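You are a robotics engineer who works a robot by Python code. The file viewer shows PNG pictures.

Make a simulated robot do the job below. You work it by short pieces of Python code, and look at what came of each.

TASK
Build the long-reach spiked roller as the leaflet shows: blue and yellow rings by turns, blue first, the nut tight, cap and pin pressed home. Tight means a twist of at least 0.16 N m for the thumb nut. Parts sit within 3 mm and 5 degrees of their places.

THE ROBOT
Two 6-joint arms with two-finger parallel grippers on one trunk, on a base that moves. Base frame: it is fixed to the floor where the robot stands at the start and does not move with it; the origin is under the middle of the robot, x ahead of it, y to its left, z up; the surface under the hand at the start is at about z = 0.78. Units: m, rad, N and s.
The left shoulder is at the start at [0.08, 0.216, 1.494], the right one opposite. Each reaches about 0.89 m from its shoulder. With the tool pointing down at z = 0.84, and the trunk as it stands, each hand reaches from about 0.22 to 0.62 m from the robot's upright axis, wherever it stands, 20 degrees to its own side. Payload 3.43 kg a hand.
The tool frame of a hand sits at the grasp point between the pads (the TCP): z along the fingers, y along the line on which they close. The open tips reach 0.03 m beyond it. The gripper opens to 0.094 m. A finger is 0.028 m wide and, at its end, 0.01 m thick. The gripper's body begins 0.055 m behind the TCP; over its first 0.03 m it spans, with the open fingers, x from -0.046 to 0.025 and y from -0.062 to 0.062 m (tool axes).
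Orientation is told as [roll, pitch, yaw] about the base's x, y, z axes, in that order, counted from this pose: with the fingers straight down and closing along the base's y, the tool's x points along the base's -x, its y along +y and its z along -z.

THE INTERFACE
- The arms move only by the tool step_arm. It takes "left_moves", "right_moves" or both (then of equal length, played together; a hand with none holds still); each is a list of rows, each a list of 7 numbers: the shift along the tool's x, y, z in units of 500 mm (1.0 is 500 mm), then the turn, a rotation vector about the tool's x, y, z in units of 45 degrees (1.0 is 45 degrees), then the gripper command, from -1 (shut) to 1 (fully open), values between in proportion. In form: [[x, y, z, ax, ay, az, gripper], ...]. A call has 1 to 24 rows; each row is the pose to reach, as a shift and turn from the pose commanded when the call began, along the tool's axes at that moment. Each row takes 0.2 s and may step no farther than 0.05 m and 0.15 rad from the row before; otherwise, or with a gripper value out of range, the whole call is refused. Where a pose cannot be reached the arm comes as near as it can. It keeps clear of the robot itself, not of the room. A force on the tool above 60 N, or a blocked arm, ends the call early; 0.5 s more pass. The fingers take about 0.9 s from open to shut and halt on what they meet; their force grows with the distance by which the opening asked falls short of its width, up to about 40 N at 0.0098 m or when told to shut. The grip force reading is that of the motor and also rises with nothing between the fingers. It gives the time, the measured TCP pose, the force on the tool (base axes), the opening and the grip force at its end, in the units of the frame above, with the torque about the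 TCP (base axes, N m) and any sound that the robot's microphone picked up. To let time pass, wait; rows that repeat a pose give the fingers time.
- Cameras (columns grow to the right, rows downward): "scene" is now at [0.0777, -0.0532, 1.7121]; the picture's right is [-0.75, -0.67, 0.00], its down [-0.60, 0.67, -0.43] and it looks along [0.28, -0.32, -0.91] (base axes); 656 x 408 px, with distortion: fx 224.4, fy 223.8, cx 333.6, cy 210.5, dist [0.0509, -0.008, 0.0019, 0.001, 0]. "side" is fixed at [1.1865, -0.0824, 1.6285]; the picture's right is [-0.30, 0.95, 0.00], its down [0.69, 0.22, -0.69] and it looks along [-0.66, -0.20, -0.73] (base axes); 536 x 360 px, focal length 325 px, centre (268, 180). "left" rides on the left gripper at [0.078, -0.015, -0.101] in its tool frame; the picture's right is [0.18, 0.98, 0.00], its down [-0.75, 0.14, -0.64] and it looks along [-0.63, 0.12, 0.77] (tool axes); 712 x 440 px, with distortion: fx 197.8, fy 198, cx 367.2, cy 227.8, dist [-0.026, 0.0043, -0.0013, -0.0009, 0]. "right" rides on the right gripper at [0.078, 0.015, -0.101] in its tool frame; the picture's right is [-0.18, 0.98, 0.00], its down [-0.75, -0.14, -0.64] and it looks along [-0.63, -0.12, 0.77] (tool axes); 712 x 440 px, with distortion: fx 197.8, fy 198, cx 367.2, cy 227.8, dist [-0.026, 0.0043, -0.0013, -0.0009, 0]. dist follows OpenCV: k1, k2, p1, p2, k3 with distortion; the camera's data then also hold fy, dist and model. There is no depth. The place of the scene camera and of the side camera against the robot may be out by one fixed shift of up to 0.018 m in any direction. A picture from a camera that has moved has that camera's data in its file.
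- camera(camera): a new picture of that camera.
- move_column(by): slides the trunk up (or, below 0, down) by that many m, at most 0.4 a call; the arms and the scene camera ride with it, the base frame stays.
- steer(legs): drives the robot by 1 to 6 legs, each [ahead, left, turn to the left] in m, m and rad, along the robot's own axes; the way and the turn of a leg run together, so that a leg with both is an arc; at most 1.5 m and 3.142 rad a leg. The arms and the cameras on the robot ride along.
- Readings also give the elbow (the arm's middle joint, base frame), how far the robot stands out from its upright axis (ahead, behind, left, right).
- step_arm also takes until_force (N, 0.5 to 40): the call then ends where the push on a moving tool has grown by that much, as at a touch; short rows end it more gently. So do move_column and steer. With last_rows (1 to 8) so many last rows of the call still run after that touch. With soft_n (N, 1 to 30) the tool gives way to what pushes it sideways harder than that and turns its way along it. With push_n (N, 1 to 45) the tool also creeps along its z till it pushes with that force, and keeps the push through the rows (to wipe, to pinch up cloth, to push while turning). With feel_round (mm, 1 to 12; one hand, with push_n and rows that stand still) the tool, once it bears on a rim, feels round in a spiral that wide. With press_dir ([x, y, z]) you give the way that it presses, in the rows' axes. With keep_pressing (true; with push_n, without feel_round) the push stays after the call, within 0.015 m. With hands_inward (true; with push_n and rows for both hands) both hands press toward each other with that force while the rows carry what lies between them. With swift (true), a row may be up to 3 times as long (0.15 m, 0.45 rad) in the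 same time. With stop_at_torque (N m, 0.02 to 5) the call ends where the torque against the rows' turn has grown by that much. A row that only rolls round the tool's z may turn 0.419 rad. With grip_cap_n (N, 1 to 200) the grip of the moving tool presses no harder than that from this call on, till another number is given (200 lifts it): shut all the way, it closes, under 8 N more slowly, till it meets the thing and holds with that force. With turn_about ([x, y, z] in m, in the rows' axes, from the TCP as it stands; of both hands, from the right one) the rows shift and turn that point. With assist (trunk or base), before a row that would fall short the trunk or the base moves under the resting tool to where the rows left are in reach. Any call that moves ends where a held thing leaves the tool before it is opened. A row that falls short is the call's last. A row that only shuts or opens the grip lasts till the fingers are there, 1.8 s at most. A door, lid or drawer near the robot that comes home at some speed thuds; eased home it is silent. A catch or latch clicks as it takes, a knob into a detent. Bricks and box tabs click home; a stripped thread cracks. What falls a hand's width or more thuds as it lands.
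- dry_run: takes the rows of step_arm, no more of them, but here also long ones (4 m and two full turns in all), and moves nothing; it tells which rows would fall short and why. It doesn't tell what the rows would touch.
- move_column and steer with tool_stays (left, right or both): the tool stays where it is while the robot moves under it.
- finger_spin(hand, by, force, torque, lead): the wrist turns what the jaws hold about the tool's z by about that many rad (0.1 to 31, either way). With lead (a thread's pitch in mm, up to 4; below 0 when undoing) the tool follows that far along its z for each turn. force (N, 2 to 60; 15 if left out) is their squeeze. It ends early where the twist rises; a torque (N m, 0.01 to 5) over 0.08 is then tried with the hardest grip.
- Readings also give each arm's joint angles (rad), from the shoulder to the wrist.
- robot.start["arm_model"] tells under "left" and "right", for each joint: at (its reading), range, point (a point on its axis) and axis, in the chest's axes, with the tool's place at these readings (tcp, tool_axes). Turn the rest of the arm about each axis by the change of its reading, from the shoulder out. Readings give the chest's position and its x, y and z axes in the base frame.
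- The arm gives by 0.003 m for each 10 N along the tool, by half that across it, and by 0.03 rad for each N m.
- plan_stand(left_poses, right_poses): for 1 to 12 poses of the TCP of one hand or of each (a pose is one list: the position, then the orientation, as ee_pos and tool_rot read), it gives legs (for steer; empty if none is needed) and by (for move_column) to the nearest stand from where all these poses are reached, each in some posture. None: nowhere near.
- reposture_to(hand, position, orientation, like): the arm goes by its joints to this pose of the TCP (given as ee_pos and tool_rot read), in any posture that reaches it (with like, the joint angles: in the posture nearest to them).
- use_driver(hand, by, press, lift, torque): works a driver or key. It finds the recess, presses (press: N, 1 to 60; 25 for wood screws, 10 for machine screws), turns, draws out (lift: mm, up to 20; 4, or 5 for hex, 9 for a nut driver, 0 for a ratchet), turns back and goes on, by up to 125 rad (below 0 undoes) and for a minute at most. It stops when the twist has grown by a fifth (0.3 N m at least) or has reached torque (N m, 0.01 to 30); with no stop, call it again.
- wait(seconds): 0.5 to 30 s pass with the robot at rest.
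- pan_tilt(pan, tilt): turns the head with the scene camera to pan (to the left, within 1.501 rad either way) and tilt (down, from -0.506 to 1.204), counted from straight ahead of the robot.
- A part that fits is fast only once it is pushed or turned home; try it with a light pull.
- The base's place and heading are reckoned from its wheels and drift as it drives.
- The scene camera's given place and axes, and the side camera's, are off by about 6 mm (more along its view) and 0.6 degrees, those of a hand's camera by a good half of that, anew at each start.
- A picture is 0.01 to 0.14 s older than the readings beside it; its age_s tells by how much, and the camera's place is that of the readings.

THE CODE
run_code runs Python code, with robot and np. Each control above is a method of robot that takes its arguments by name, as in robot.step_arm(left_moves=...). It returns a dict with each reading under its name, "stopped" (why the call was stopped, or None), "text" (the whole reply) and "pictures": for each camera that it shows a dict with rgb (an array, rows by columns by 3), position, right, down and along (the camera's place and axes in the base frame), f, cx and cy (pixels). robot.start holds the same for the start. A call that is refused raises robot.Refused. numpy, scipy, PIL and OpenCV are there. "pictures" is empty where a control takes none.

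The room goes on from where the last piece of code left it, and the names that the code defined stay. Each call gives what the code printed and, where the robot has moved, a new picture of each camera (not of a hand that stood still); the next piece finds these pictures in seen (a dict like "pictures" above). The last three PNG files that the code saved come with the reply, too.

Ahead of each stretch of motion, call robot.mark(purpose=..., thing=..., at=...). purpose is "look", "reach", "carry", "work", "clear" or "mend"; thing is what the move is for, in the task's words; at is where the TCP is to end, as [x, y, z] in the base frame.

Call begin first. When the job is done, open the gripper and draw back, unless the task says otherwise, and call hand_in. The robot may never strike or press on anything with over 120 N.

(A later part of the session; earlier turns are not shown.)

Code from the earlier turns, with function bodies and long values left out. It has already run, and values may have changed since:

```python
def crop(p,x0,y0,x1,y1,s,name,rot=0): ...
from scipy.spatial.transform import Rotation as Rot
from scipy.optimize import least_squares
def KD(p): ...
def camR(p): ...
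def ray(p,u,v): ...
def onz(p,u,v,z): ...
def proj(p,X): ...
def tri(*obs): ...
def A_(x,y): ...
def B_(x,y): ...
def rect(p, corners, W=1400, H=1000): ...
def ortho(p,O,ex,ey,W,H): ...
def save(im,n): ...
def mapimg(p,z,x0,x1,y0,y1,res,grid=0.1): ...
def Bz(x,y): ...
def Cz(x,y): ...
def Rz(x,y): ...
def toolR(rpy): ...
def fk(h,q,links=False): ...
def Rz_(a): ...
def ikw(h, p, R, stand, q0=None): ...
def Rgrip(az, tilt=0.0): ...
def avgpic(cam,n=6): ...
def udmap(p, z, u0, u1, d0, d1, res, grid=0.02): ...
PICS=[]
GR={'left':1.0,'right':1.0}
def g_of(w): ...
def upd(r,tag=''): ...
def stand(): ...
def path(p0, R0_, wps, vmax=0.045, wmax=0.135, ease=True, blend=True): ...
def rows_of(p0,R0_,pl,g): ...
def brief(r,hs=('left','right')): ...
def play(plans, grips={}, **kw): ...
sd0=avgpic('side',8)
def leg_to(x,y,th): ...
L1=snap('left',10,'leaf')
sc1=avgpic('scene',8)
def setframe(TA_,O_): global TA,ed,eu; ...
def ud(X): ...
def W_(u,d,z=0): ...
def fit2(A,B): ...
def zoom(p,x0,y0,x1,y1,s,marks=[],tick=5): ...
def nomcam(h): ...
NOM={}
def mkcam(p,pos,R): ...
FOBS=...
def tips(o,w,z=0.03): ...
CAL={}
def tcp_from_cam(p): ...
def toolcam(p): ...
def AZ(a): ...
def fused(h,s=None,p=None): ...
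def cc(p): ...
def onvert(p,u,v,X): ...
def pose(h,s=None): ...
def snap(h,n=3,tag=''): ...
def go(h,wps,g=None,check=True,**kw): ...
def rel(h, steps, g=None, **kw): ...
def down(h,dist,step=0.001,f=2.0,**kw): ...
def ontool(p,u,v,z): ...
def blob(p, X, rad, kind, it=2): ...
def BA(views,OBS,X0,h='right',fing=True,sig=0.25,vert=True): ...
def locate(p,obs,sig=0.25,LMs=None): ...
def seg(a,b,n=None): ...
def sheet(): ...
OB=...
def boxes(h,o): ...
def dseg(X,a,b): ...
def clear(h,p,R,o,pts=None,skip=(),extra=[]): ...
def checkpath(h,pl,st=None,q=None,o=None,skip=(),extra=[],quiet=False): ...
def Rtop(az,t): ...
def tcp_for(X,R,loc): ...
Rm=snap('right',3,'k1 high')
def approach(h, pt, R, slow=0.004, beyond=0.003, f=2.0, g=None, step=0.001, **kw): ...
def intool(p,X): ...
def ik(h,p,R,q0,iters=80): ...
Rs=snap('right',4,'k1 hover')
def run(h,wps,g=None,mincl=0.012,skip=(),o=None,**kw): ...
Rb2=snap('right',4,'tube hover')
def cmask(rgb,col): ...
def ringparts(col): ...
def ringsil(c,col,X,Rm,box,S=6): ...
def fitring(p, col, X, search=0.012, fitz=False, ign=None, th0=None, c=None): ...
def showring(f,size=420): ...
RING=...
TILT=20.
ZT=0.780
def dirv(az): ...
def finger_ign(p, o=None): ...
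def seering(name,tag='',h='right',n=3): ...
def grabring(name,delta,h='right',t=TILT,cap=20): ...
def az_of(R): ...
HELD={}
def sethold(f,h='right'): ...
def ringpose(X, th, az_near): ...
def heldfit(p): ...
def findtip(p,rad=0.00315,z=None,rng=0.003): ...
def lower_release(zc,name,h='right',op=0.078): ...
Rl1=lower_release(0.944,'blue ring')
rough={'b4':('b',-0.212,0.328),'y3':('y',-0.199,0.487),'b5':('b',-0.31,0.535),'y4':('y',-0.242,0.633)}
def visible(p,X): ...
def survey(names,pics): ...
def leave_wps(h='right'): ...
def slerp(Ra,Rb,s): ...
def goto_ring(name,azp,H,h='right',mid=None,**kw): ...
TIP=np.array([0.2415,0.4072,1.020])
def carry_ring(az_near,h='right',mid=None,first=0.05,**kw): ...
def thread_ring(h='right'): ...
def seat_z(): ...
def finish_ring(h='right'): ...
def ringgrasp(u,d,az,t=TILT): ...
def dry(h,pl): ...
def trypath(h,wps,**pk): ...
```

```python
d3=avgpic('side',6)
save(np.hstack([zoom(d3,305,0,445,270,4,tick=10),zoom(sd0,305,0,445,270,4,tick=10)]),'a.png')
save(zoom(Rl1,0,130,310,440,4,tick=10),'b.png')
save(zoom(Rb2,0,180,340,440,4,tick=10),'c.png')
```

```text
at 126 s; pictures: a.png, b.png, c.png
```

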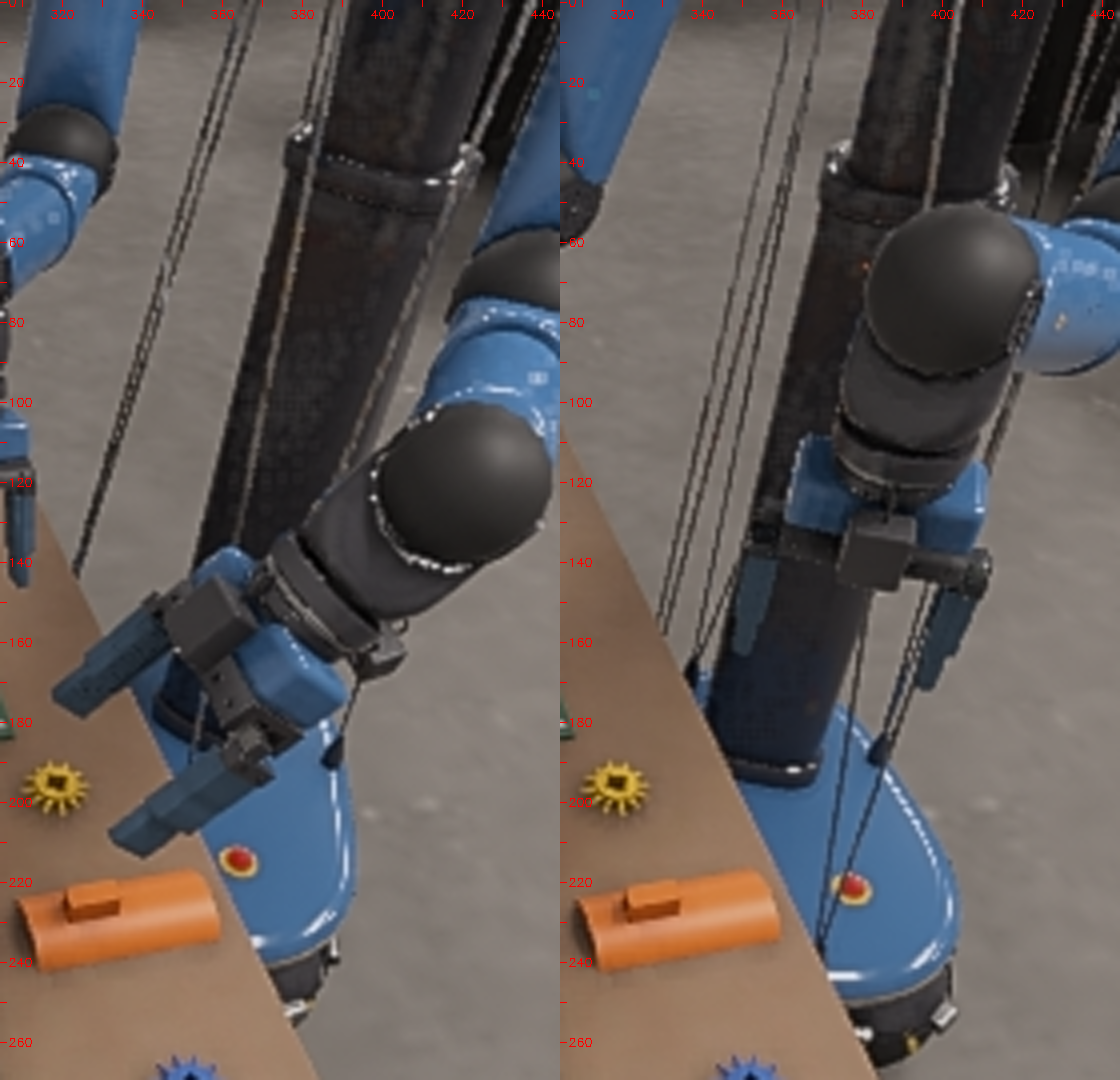

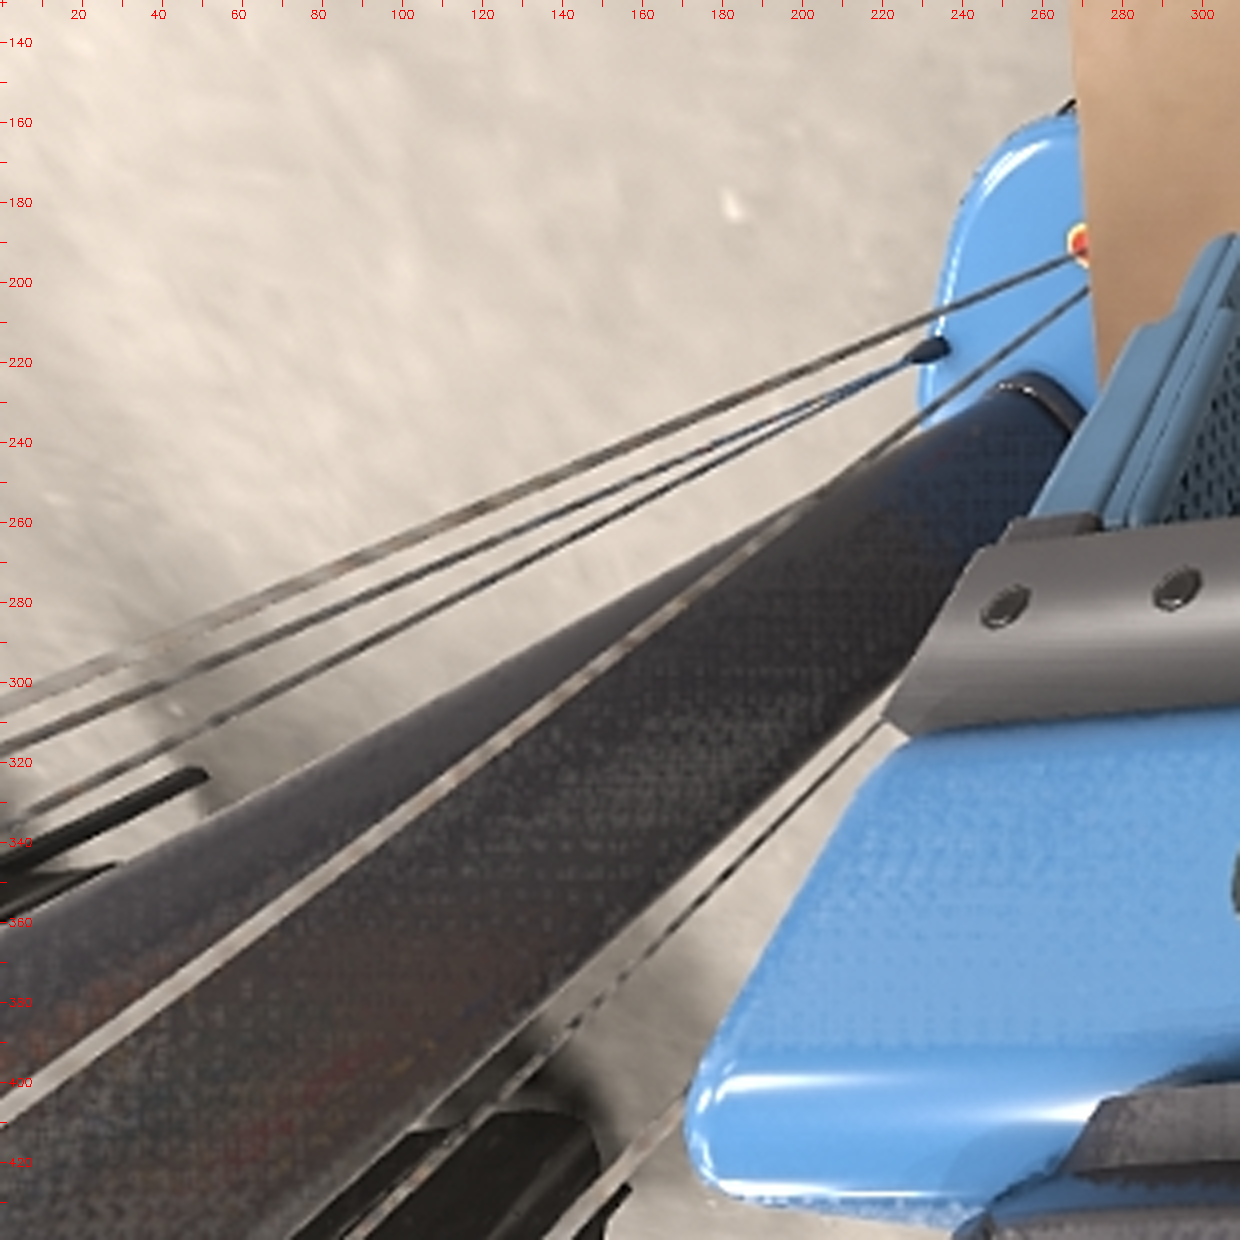

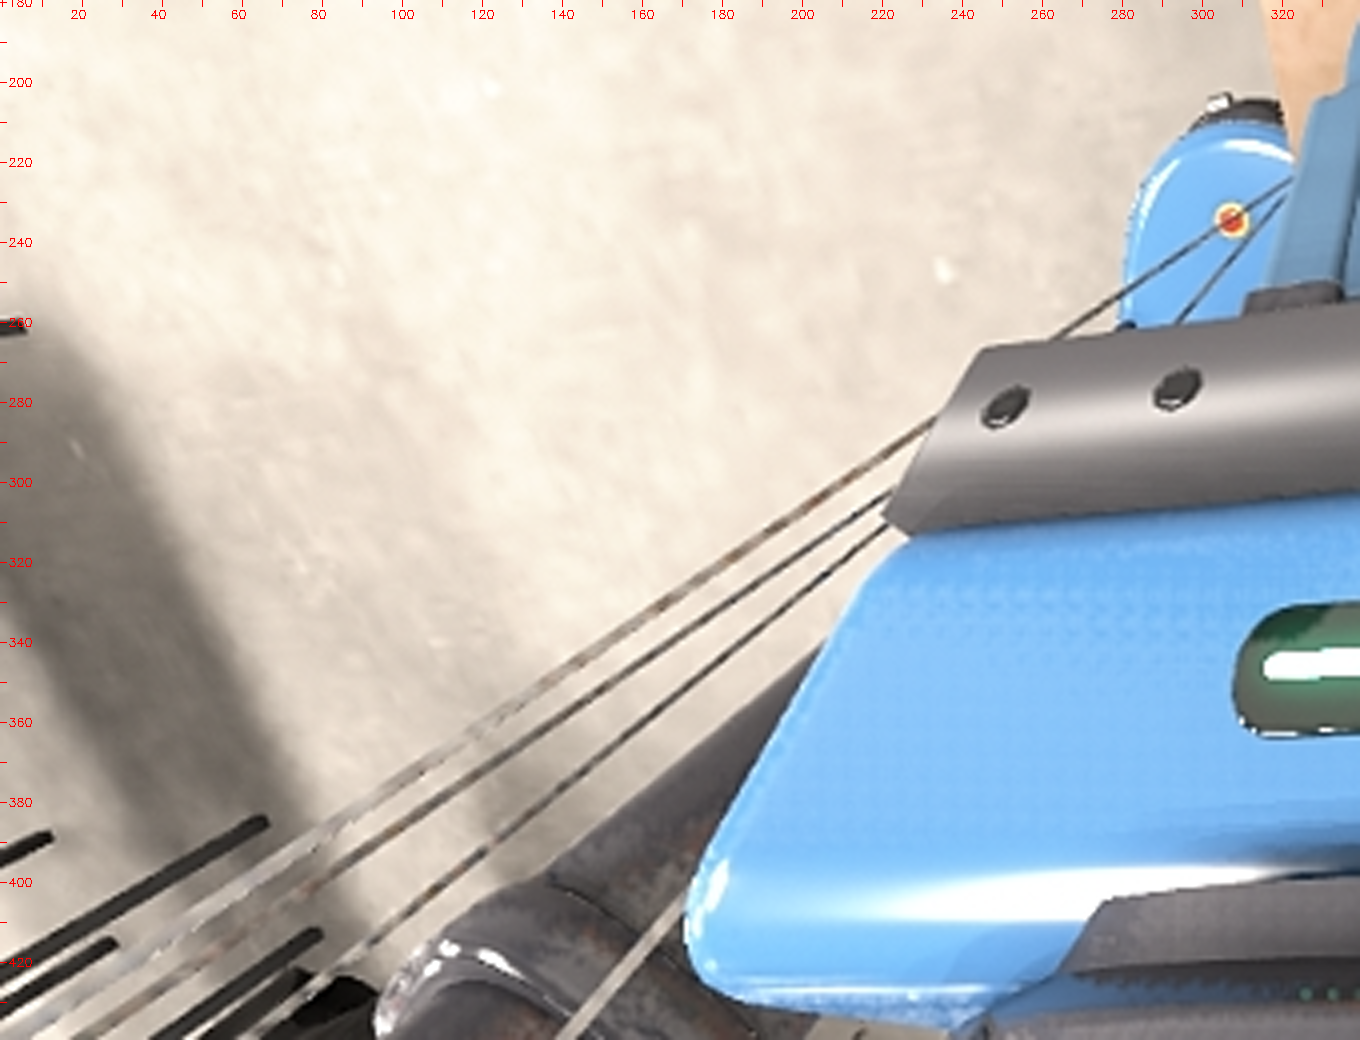

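```python
def plane_rob(c,a,b,st):
    n=np.cross(ray(c,*a),ray(c,*b)); n/=np.linalg.norm(n); Rm=Rz_(-st[2]); o=Rm@(np.array(c['position'])-[st[0],st[1],0]); n=Rm@n; return n,n@o
st1=stand(); st0=np.zeros(4); st1s=np.array([-0.071,-0.025,-0.389,0])
for nm,h1,s1,s0 in (('A',((271,192),(0,305)),((423,38),(390,118)),((370.5,236),(438,20))),('B',((271,202),(0,408)),((386,10),(364,135)),((370,236),(403,5)))):
    pls=[plane_rob(cc(Rl1),*h1,st1),plane_rob(d3,*s1,st1s),plane_rob(sd0,*s0,st0)]
    for z in (0.25,0.78,1.2):
        A=np.array([p[0][:2] for p in pls]); b=np.array([p[1]-p[0][2]*z for p in pls]); x=np.linalg.lstsq(A,b,rcond=None)[0]; print(nm,z,x,(A@x-b).round(3))
X,e=tri((cc(Rl1),269.5,190),(cc(Rb2),307.3,234.5),(d3,364.6,214.3)); print('button',Rz_(-st1[2])@(X-[st1[0],st1[1],0]))
X,e=tri((cc(Rl1),233,216),(d3,387.5,188)); print('anchor L',Rz_(-st1[2])@(X-[st1[0],st1[1],0]))
for px in [(238,188),(245,172),(262,159)]:
    X=onz(cc(Rl1),*px,0.22); print('base edge',Rz_(-st1[2])@(X-[st1[0],st1[1],0]))
print('edge',ud(onz(cc(Rl1),267,130,0.78)),ud(onz(cc(Rl1),273,215,0.78)))
print('leg feet',[ud(onz(sc1,120+x/6,150+y/6,0.0)) for x,y in [(550,968),(548,935),(548,908),(435,987)]])
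print('leg feet hand',ud(onz(cc(Rs),114,61,0.0)),ud(onz(cc(Rm),84,87,0.0)))
```

```text
A 0.25 [0.2176 0.119 ] [ 0.007 -0.002 -0.009]
A 0.78 [0.0901 0.1207] [-0.  0.  0.]
A 1.2 [-0.011  0.122] [-0.006  0.001  0.008]
B 0.25 [0.1846 0.1237] [ 0.01  0.   -0.01]
B 0.78 [0.1121 0.0525] [ 0.008  0.    -0.008]
B 1.2 [ 0.0546 -0.004 ] [ 0.007  0.    -0.007]
button [0.082  0.1515 0.2818]
anchor L [-0.1471  0.1649  0.2938]
base edge [-0.0734  0.2564  0.22  ]
base edge [0.0087 0.2875 0.22  ]
base edge [0.1147 0.2819 0.22  ]
edge [0.2974 0.2387 0.78  ] [0.1629 0.2388 0.78  ]
leg feet [array([0.7507, 0.2488, 0.    ]), array([0.7563, 0.2842, 0.    ]), array([0.7591, 0.3134, 0.    ]), array([0.8744, 0.2502, 0.    ])]
leg feet hand [ 1.5609 -0.9235  0.    ] [ 1.5729 -0.9178  0.    ]
at 126 s; pictures: none, as the robot has not moved
```

```python
_run0=run
def run(h,wps,g=None,**kw):
    d_=kw.pop('dry',False); pk={k:kw[k] for k in ('vmax','wmax','ease','blend','mincl','skip','o') if k in kw}
    pl=_run0(h,wps,dry=True,**pk); t=dry(h,pl)
    if 'short' in t: print('DRY:',t)
    if d_: return pl
    assert 'fall short' not in t or 'no row' in t,'dry run'
    for k in pk: kw.pop(k)
    if callable(g): g=g(len(pl))
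    return play({h:pl},{} if g is None else {h:g},**kw)
rough.update(b5=('b',-0.303,0.54),y4=('y',-0.236,0.635),y3=('y',-0.195,0.49))
print(dry('right',[(pose('right')[0]+[0,0,0.02],pose('right')[1])]))
r=goto_ring('b5',25,0.09,mid=((0.07,0.48),(-0.23,0.54))); brief(r,['right'])
p=snap('right',3,'b5 high'); ims=[]
for nm in ('b5','y4','y3'):
    col,u,d=rough[nm]; f=fitring(p,col,W_(u,d,0.787),ign=finger_ign(p)); U=ud(f['X']); RING[nm]=(col,U[0],U[1],f['th']); print(nm,U,f['th'],f['sc'],f['rms']); ims.append(showring(f))
save(np.hstack(ims),'a.png')
```

```text
every row is in reach
right rows 17 err 0.0000 margin [0.66 1.07 0.47 2.51 0.16 0.35] end q [ 1.21  0.03  0.    1.62  0.35 -1.67  1.52] {'axle': (0.017, 'body'), 'tube': (0.027, 'tip')}
t 130.1 stopped None chest z 1.4693 {}
  right ud [-0.3061  0.5386  0.9062] rot [0.004, 0.349, -3.089] F [0.4, -1.2, 0.7] T [-0.01, 0.01, -0.02] open 0.0775 grip 0.0 q [1.206, 0.028, 0.0, 1.634, 0.351, -1.681, 1.524]
  >> ["right joints allow a turn about the tool's z of: [1.396, -4.538]"]
b5 [-0.3056  0.5381  0.787 ] 14.969184098344307 [63.  76.5 76.8] 0.07988162284620104
y4 [-0.236   0.6352  0.787 ] 8.264260013758069 [79.9 95.8 95.2] 0.13184519800634653
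y3 [-0.1992  0.4946  0.787 ] 36.85626423075459 [147.4 142.6 145.2] 0.2903878141886347
at 130 s; pictures: scene, right, side, a.png
```

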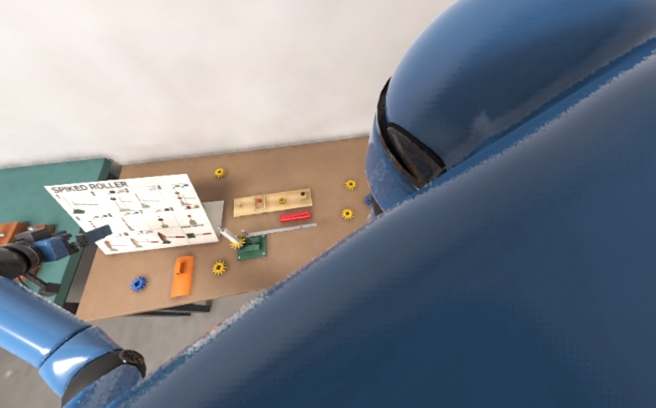

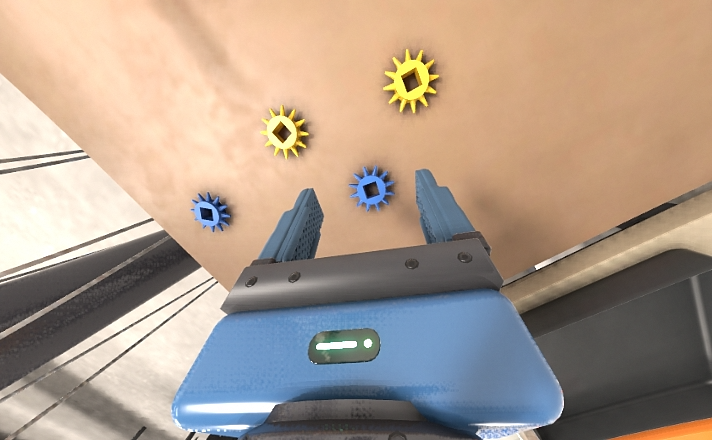

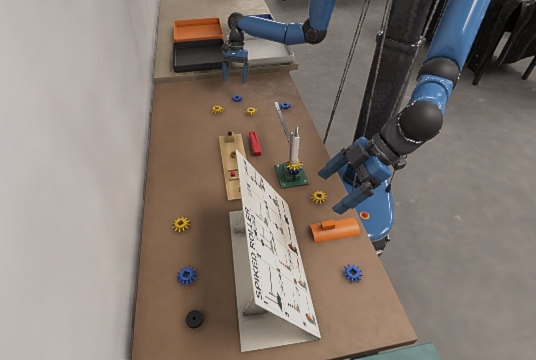

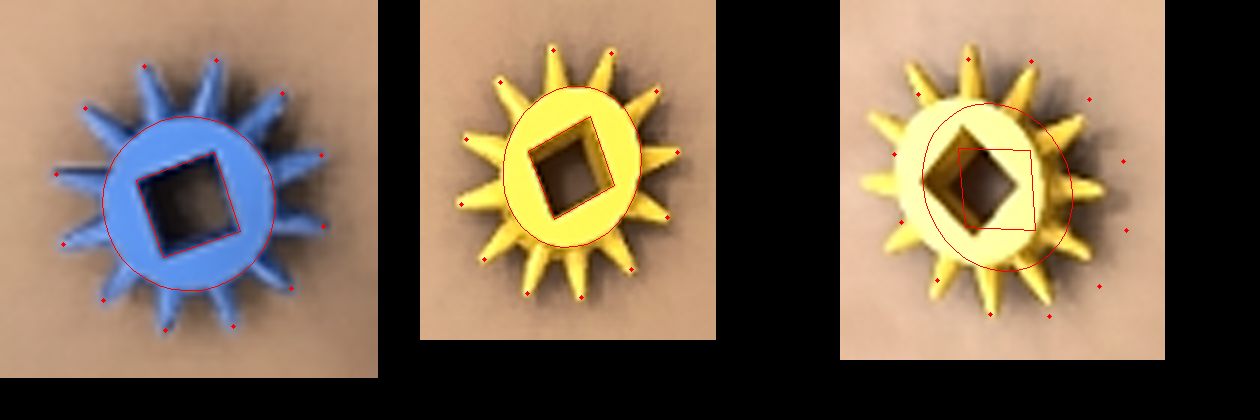

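```python
def cmask(rgb,col):
    x=rgb.astype(float); R_,G_,B_=x[...,0],x[...,1],x[...,2]
    if col=='y':
        v=(np.minimum(R_,G_*1.15)-B_)/(np.maximum(R_,G_)+12); v2=((G_-B_)-0.6*(R_-B_))/(G_+30)
        return np.maximum(np.clip((v-0.38)/0.2,0,1),np.clip((v2-0.005)/0.06,0,1)*(R_>=G_-8)*(G_>B_+15))
    v=(B_-np.maximum(R_,G_))/(B_+12); return np.clip((v-0.02)/0.26,0,1)
ims=[]
for nm in ('y4','y3'):
    col,u,d=rough[nm]; f=fitring(p,col,W_(u,d,0.787),ign=finger_ign(p)); U=ud(f['X']); RING[nm]=(col,U[0],U[1],f['th']); print(nm,U,f['th'],f['sc'],f['rms']); ims.append(showring(f))
save(np.hstack(ims),'b.png')
col,u,d,th=RING['b5']; pg,Rg_=ringgrasp(u,d,th-15)
r=run('right',[(pg+[0,0,0.022],Rg_)],vmax=0.03)
f0=seering('b5',' low'); f,azp=grabring('b5',-15); sethold(f); assert f['rms']<0.15
carry_ring(-15,mid=((-0.15,0.53),(0.16,0.44)))
ok,im=thread_ring()
if ok:
    f,im2=finish_ring(); im=np.hstack([im,im2])
save(im,'a.png')
```

```text
y4 [-0.2359  0.6351  0.787 ] 8.393619987753091 [79.  95.6 94.9] 0.12816564943817327
y3 [-0.1942  0.4898  0.787 ] -8.298243691627135 [89.9 90.1 74.9] 0.10631715935593984
right rows 5 err 0.0000 margin [0.66 1.19 0.98 2.52 0.34 1.54] end q [ 1.19  0.15  0.    1.26  0.3  -1.58  1.05] {}
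b5 [-0.3061  0.538   0.787 ] 15.04 0.064 tcp [-0.3108  0.5386  0.8335]
down: stopped None err [ 1.1 -0.7 -0.2] F [-0.5, -0.1, -0.2]
t 134.5 stopped None chest z 1.4693 {}
  right ud [-0.31    0.5395  0.8127] rot [0.006, 0.344, -2.659] F [0.2, 1.3, 1.1] T [0.01, -0.04, -0.01] open 0.0554 grip 18.9 q [1.192, 0.166, 0.0, 1.171, 0.304, -1.503, 1.025]
  >> ["right joints allow a turn about the tool's z of: [1.92, -4.014]"]
gripped [-0.3057  0.5388  0.787 ] 14.97 0.07 in tool [-0.0047 -0.0001  0.0273]
right rows 17 err 0.0000 margin [0.68 1.15 0.48 2.49 0.   0.6 ] end q [-0.3   0.28  0.    1.81  0.26 -1.84  2.4 ] {'axle': (0.027, 'tip')}
over: offset [-1.2 -0.6  0. ] score 0.85 ring th 0.0 rms 0.097 shift in hand [0.1 0.  0. ]
hover: offset [-0.13 -0.35  0.  ] score 0.93 ring th 0.10 z 1.0008
probe: None ring z 0.9775 [0.3, -1.1, -0.5] [0.0, -0.01, 0.0]
lowered to [0.2402 0.406  0.9426] None [0.3, -0.7, -0.3]
released None 0.0778
seated 3 [0.2418 0.4065 0.8755] th 0.14 rms 0.115
at 145 s; pictures: scene, right, side, b.png, a.png
```

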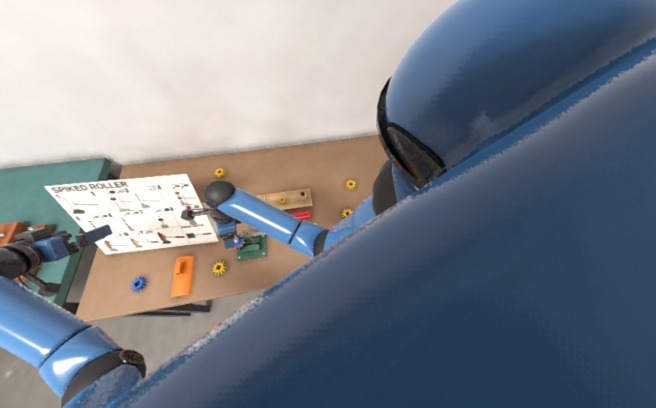

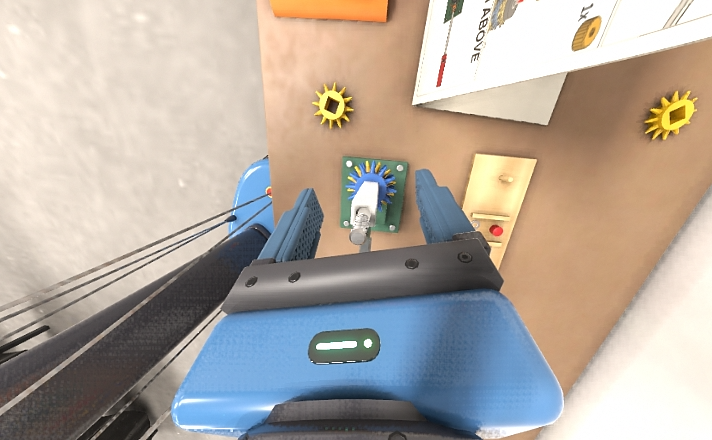

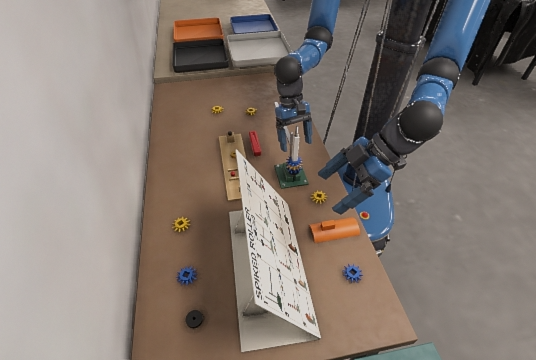

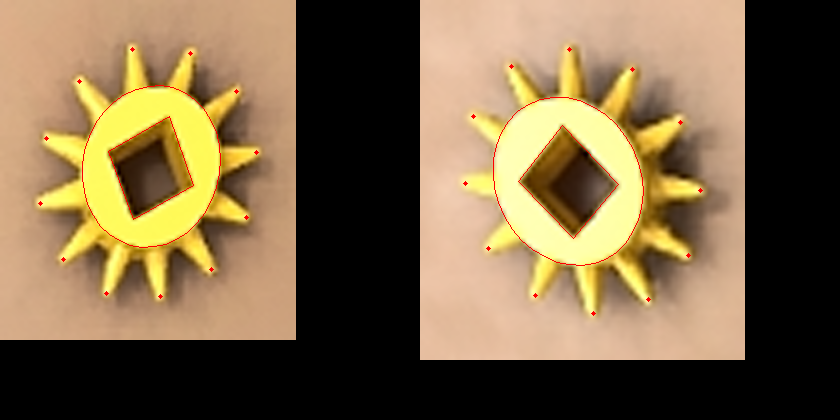

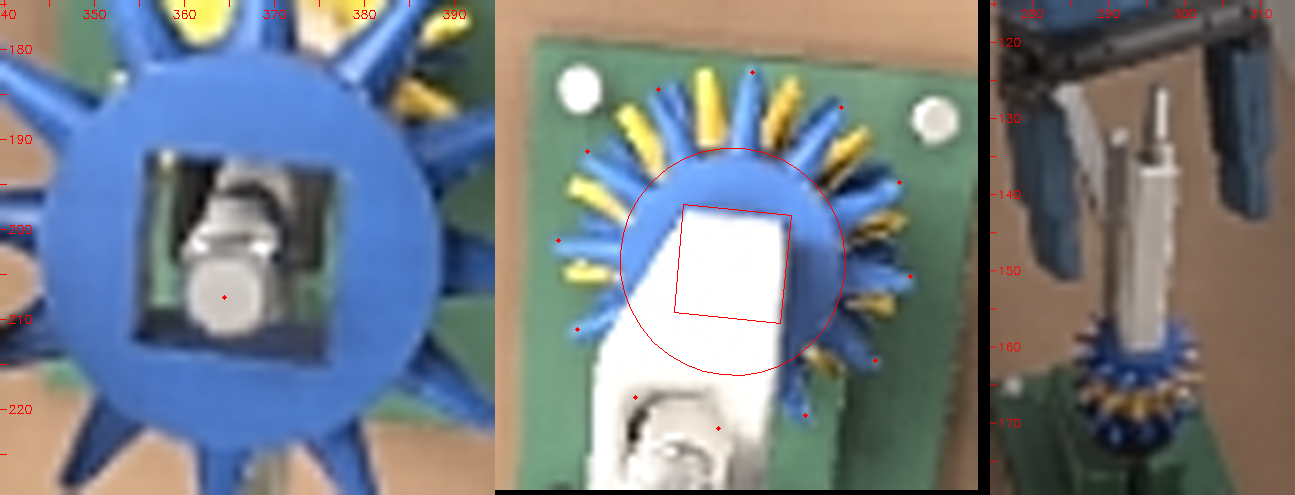

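```python
r=goto_ring('y4',8.4,0.024,mid=((0.08,0.49),(-0.17,0.605)))
f0=seering('y4',' low'); f,azp=grabring('y4',0); sethold(f); assert f['rms']<0.16
carry_ring(0,mid=((-0.11,0.575),(0.17,0.44)))
ok,im=thread_ring()
if ok:
    f,im2=finish_ring(); im=np.hstack([im,im2])
save(im,'a.png')
```

```text
right rows 17 err 0.0000 margin [0.9  1.21 0.57 2.5  0.09 0.62] end q [ 0.97  0.32  0.    1.04  0.35 -1.41  1.38] {'axle': (0.018, 'body'), 'tube': (0.026, 'tip')}
y4 [-0.2358  0.6352  0.787 ] 8.36 0.103 tcp [-0.2405  0.6347  0.8407]
down: stopped None err [ 0.7 -0.4 -0.8] F [0.8, 0.1, 1.3]
t 152.1 stopped None chest z 1.4671 {}
  right ud [-0.2403  0.6343  0.8136] rot [0.0, 0.35, -2.809] F [-0.7, 0.0, 0.9] T [0.04, 0.02, 0.02] open 0.0553 grip 19.7 q [0.962, 0.358, 0.0, 0.89, 0.36, -1.307, 1.347]
  >> ["right joints allow a turn about the tool's z of: [1.571, -4.363]"]
gripped [-0.2352  0.6352  0.787 ] 8.46 0.091 in tool [-0.0044 -0.0001  0.0261]
right rows 17 err 0.0000 margin [0.91 1.2  0.49 2.5  0.07 0.34] end q [-0.33  0.25  0.    1.86  0.18 -1.8   2.66] {'axle': (0.026, 'tip')}
over: offset [ 0.8 -1.6  0. ] score 0.95 ring th -0.3 rms 0.157 shift in hand [0.2 0.1 0.1]
hover: offset [0.71 1.43 0.  ] score 0.95 ring th -0.17 z 1.0010
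probe: None ring z 0.9767 [0.4, -0.4, 0.9] [0.02, -0.02, -0.03]
lowered to [0.2414 0.4066 0.945 ] None [0.5, -0.9, 0.0]
released None 0.0775
seated 4 [0.2424 0.406  0.8895] th 0.47 rms 0.219
at 163 s; pictures: scene, right, side, a.png
```

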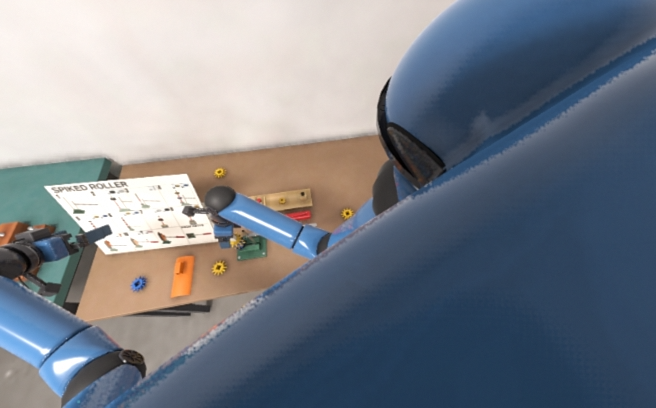

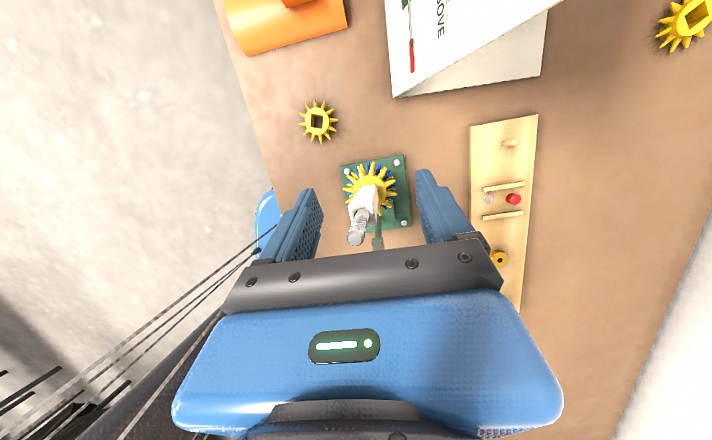

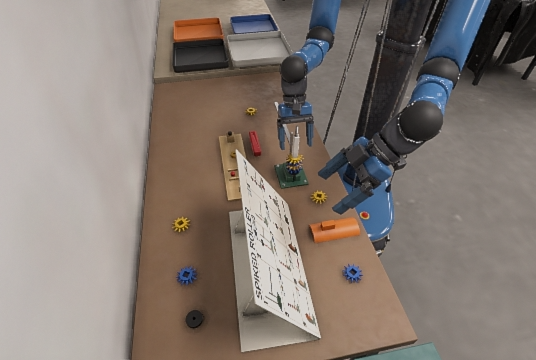

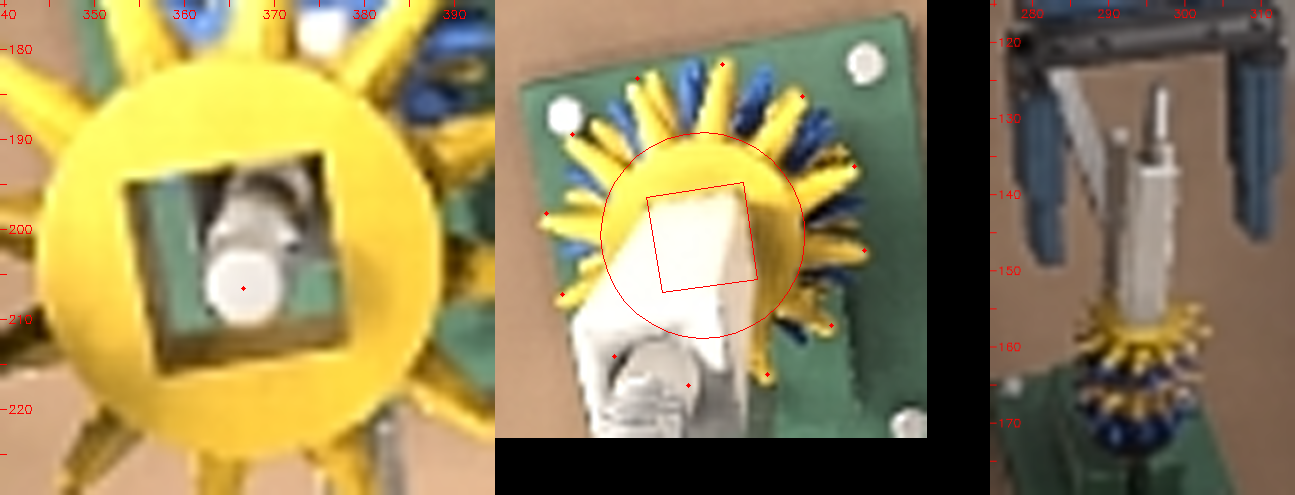

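```python
def fitfingers(h,extra=None):
    def f(x):
        c=mkcam(L1,NOM[h][0]+x[:3],NOM[h][1]@Rot.from_rotvec(x[3:6]).as_matrix()); r=[x[:3]/0.004,x[3:6]/0.005]
        for o,px in FOBS[h]:
            pr=proj(c,tips(o+0.0011,0.0273)); r+=[(pr[k]-np.array(px[k]))/0.35 for k in range(4) if px[k][0] is not None]
        return np.concatenate(r)
    s=least_squares(f,np.zeros(6)); print(h,s.x,s.fun.round(1)); return (NOM[h][0]+s.x[:3],NOM[h][1]@Rot.from_rotvec(s.x[3:6]).as_matrix())
CAL['left']=fitfingers('left')
OB['tube']=(seg([0.2418,0.4074,0.84],[0.2418,0.4074,0.972]),0.0113); OB['rings']=(seg([0.2418,0.4074,0.85],[0.2418,0.4074,0.87]),0.029)
DZ=0.135; H=DZ+0.024
pgl,Rgl=ringgrasp(0.616,0.330,11.0); pgr,Rgr=ringgrasp(*RING['y3'][1:3],-8.3)
pL,RL=pose('left')
wl=[(W_(0.575,0.365,1.06),Rgrip(AZ(135),np.radians(12))),(pgl+[0,0,H],Rgl)]
pll=run('left',wl+[(pgl+[0,0,DZ],Rgl)],dry=True,o=0.078)
wr=leave_wps()+[(W_(0.08,0.48,1.045),Rtop(-2,20)),(W_(-0.12,0.505,0.99),Rtop(-7,20)),(pgr+[0,0,H],Rgr)]
plr=run('right',wr+[(pgr+[0,0,DZ],Rgr)],dry=True,mincl=0.008)
st=stand(); st[3]-=DZ; checkpath('left',[(pgl,Rgl)],st,np.array([0.1,0.7,0,0.7,0,-1.3,-2.5]),o=0.078);
```

```text
left [ 0.0016  0.0009 -0.0038 -0.0012  0.0001  0.0024] [ 0.4  0.2 -1.  -0.2  0.   0.5 -0.1 -0.1  0.4 -0.1  0.5 -0.8 -0.8  1.1]
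left rows 17 err 0.0000 margin [1.68 1.27 0.73 2.32 0.34 0.49] end q [ 0.09  0.67  0.    0.82 -0.21 -1.2  -2.5 ] {}
right rows 15 err 0.0000 margin [0.92 1.06 0.52 2.49 0.   0.35] end q [ 0.94 -0.09  0.    1.9   0.34 -1.93  1.28] {'axle': (0.018, 'body'), 'tube': (0.027, 'tip')}
left rows 1 err 0.0000 dq 0.21 margin [1.78 1.5  0.78 2.65 0.81 0.5 ] end q [ 0.09  0.67  0.    0.82 -0.21 -1.2  -2.5 ] 
   near: {}
at 163 s; pictures: scene, side
```

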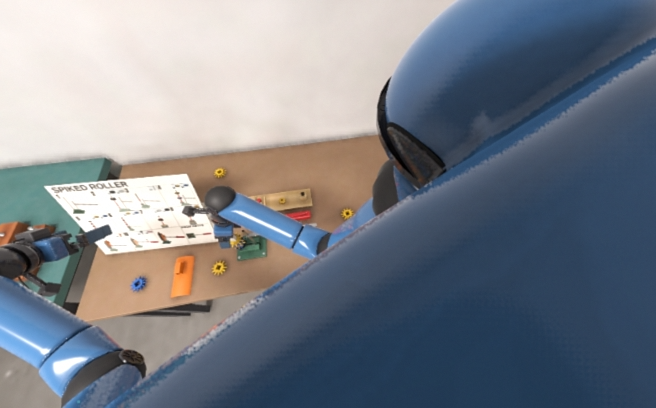

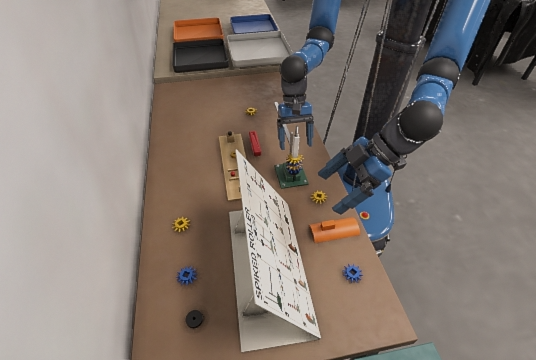

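```python
DZ=0.122; H=DZ+0.024
wl[-1]=(pgl+[0,0,H],Rgl); wr[-2]=(W_(-0.12,0.505,0.975),Rtop(-7,20)); wr[-3]=(W_(0.08,0.48,1.035),Rtop(-2,20)); wr[-1]=(pgr+[0,0,H],Rgr)
pll=run('left',wl,dry=True,o=0.078); plr=run('right',wr,dry=True,mincl=0.008)
robot.mark(purpose='reach',thing='blue ring and yellow ring',at=list(pgl))
r=play({'left':pll,'right':plr},{'left':g_of(0.078)}); brief(r)
Lh=snap('left',3,'b1 high')
r=upd(robot.move_column(by=-DZ)); brief(r)
fl=seering('b1',' low','left',5); fr=seering('y3',' low')
save(np.hstack([showring(fl,500),showring(fr,500)]),'a.png')
p=fl['p']; pr=proj(toolcam(p),tips(p['st']['left_opening']+0.0011,0.0273)); print(pr)
save(zoom(p,295,160,445,235,9,[(pr,(255,0,0),2)]),'b.png')
```

```text
left rows 17 err 0.0000 margin [1.68 1.27 0.73 2.32 0.34 0.49] end q [ 0.09  0.66  0.    0.87 -0.2  -1.24 -2.51] {}
right rows 14 err 0.0000 margin [0.92 1.06 0.55 2.49 0.05 0.35] end q [ 0.94 -0.09  0.    1.93  0.35 -1.96  1.29] {'axle': (0.018, 'body'), 'tube': (0.027, 'tip')}
t 166.7 stopped None chest z 1.4671 {}
  left ud [0.6105 0.3292 0.9618] rot [0.002, 0.348, -2.853] F [-0.5, -0.2, -0.1] T [-0.01, -0.01, 0.04] open 0.078 grip 0.0 q [0.091, 0.66, 0.0, 0.871, -0.201, -1.244, -2.51]
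  right ud [-0.1988  0.49    0.9562] rot [0.003, 0.353, -2.519] F [0.5, 0.2, -0.3] T [0.0, -0.02, 0.01] open 0.0775 grip 0.0 q [0.939, -0.091, 0.0, 1.918, 0.351, -1.943, 1.293]
  >> ["left joints allow a turn about the tool's z of: [0.349, -5.411]", "right joints allow a turn about the tool's z of: [1.571, -4.189]"]
t 168.7 stopped None chest z 1.3471 {}
  left ud [0.6111 0.3286 0.841 ] rot [0.002, 0.346, -2.851] F [-0.2, 0.4, -0.2] T [0.03, 0.0, 0.01] open 0.078 grip 0.1 q [0.091, 0.661, 0.0, 0.867, -0.201, -1.243, -2.508]
  right ud [-0.1986  0.491   0.8337] rot [0.003, 0.353, -2.519] F [-0.2, 0.0, -0.2] T [0.01, 0.02, 0.02] open 0.0775 grip 0.1 q [0.937, -0.091, 0.0, 1.915, 0.351, -1.936, 1.293]
b1 [0.6179 0.3302 0.787 ] -33.31 0.073 tcp [0.6098 0.3293 0.8412]
y3 [-0.1945  0.4892  0.787 ] -8.19 0.105 tcp [-0.1981  0.4907  0.8337]
[[315.255  171.3426]
 [314.6317 202.9593]
 [419.8653 189.2382]
 [408.6902 217.2696]]
at 169 s; pictures: scene, right, left, side, a.png, b.png
```

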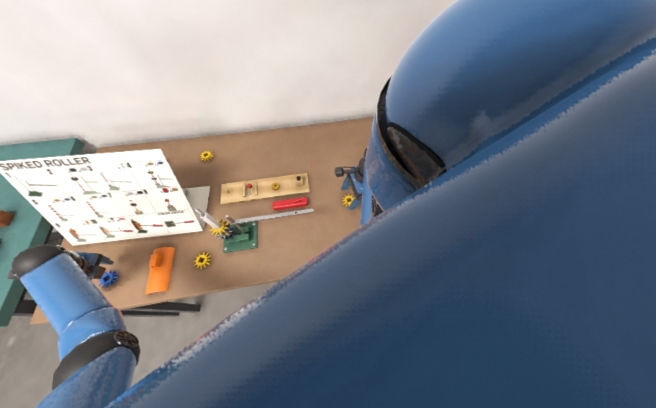

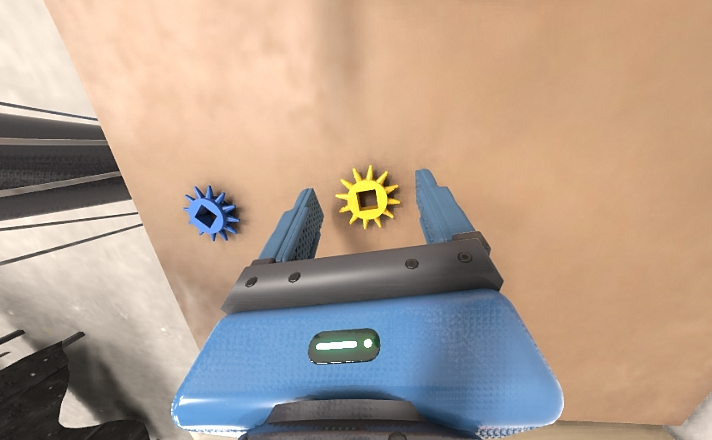

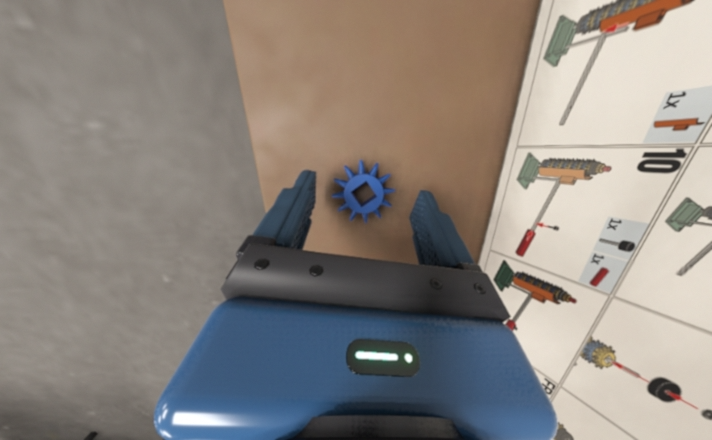

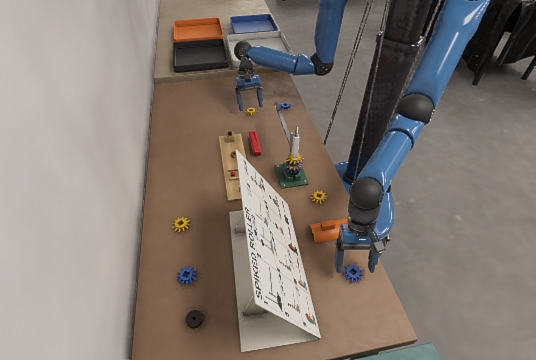

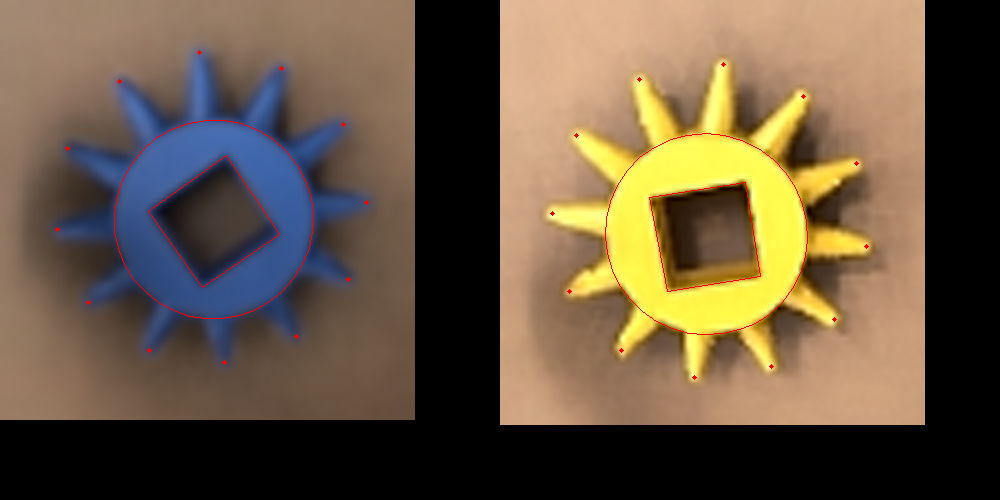

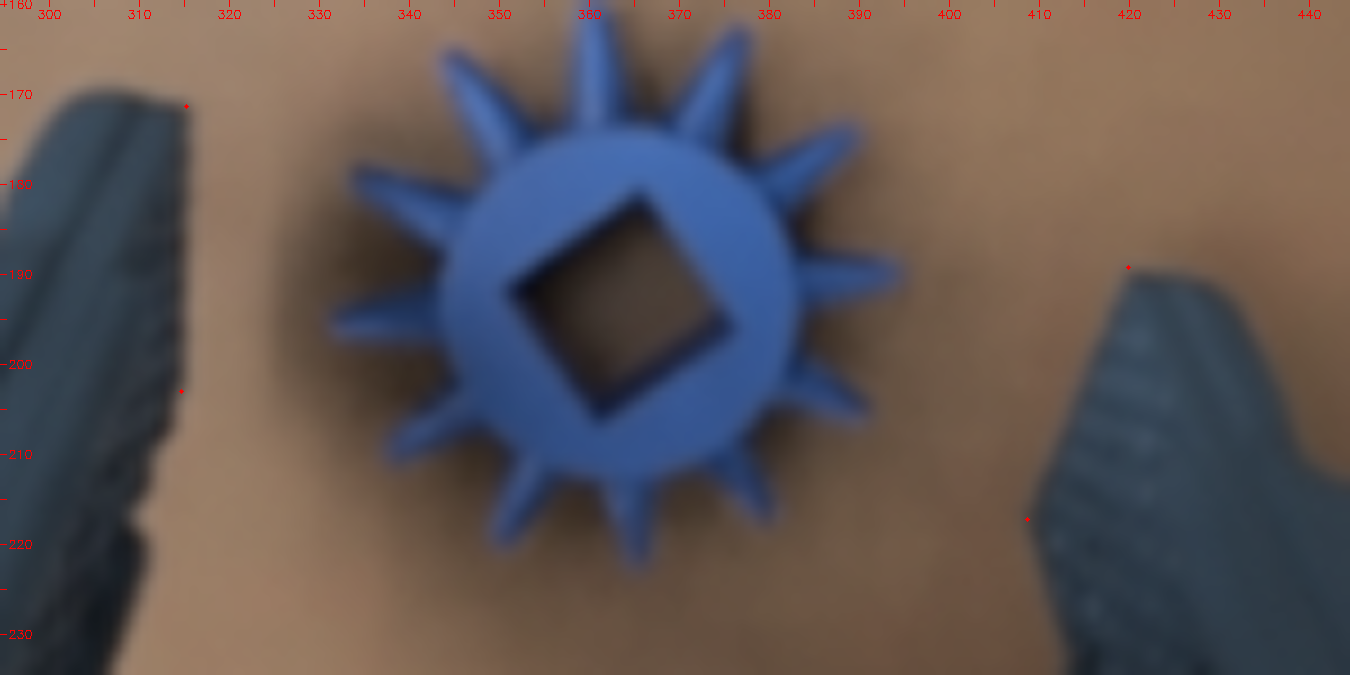

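```python
def grabplan(name,delta,h,n=None):
    col,u,d,th=RING[name]; P_,R_=pose(h); az_now=az_of(R_); azp=az_now+((th+delta-az_now+45)%90-45)
    pg,Rg_=ringgrasp(u,d,azp); n=n or max(3,int(np.ceil((P_[2]-pg[2])/0.005))); pl=[]
    for i in range(n):
        s=min(1,(i+1)/max(1,n//2)); p=P_+(pg-P_)*s; p[2]=P_[2]+(pg[2]-P_[2])*(i+1)/n; pl.append((p,slerp(R_,Rg_,s)))
    return pl,pg
HELDS={}
def grabboth(spec):
    P2={h:grabplan(nm,dl,h,6) for h,(nm,dl) in spec.items()}
    r=play({h:v[0] for h,v in P2.items()},until_force=3)
    for h in spec:
        e=pose(h)[0]-P2[h][1]; print(h,'down:',r['stopped'],(e*1000).round(1),r[h+'_wrist_force']); assert abs(e[2])<0.003 and np.linalg.norm(e[:2])<0.0035
    r=upd(robot.step_arm(**{h+'_moves':[[0,0,0,0,0,0,-1]] for h in spec},grip_cap_n=20)); out=[]
    for h,(nm,dl) in spec.items():
        GR[h]=-1; col,u,d,th=RING[nm]; p=snap(h,4,nm+' grip'); f=fitring(p,col,W_(u,d,0.787),search=0,ign=finger_ign(p),th0=th)
        print(h,'gripped',r[h+'_opening'],r[h+'_finger_force'],ud(f['X']),round(f['th'],2),round(f['rms'],3),'in tool',intool(p,f['X']))
        sethold(f,h); HELDS[h]=dict(HELD); out.append(showring(f,500)); assert 0.053<r[h+'_opening']<0.058 and f['rms']<0.16
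    return np.hstack(out)
save(grabboth({'left':('b1',45),'right':('y3',0)}),'a.png')
robot.mark(purpose='carry',thing='blue ring',at=list(W_(TIP[0],TIP[1],0.98)))
r=upd(robot.move_column(by=0.125)); brief(r)
```

```text
left down: None [-0.8  0.8 -0.1] [0.6, 0.5, 1.2]
right down: None [ 1.9 -0.2  0.8] [0.3, 0.8, 0.1]
left gripped 0.0552 18.1 [0.6178 0.3295 0.787 ] -32.89 0.062 in tool [-0.0023  0.0001  0.0271]
right gripped 0.0556 18.9 [-0.1935  0.4889  0.787 ] -8.26 0.096 in tool [-0.0052 -0.0002  0.0276]
t 174.3 stopped None chest z 1.4718 {}
  left ud [0.6122 0.3278 0.9377] rot [-0.002, 0.357, -2.869] F [-0.3, 0.0, -1.0] T [-0.01, 0.01, 0.01] open 0.0552 grip 19.1 q [0.093, 0.686, 0.0, 0.731, -0.213, -1.124, -2.501]
  right ud [-0.1977  0.4909  0.939 ] rot [-0.002, 0.347, -2.519] F [-0.1, -1.0, 0.5] T [0.01, -0.01, -0.03] open 0.0556 grip 18.4 q [0.934, -0.096, 0.0, 1.861, 0.335, -1.883, 1.272]
at 174 s; pictures: scene, right, left, side, a.png
```

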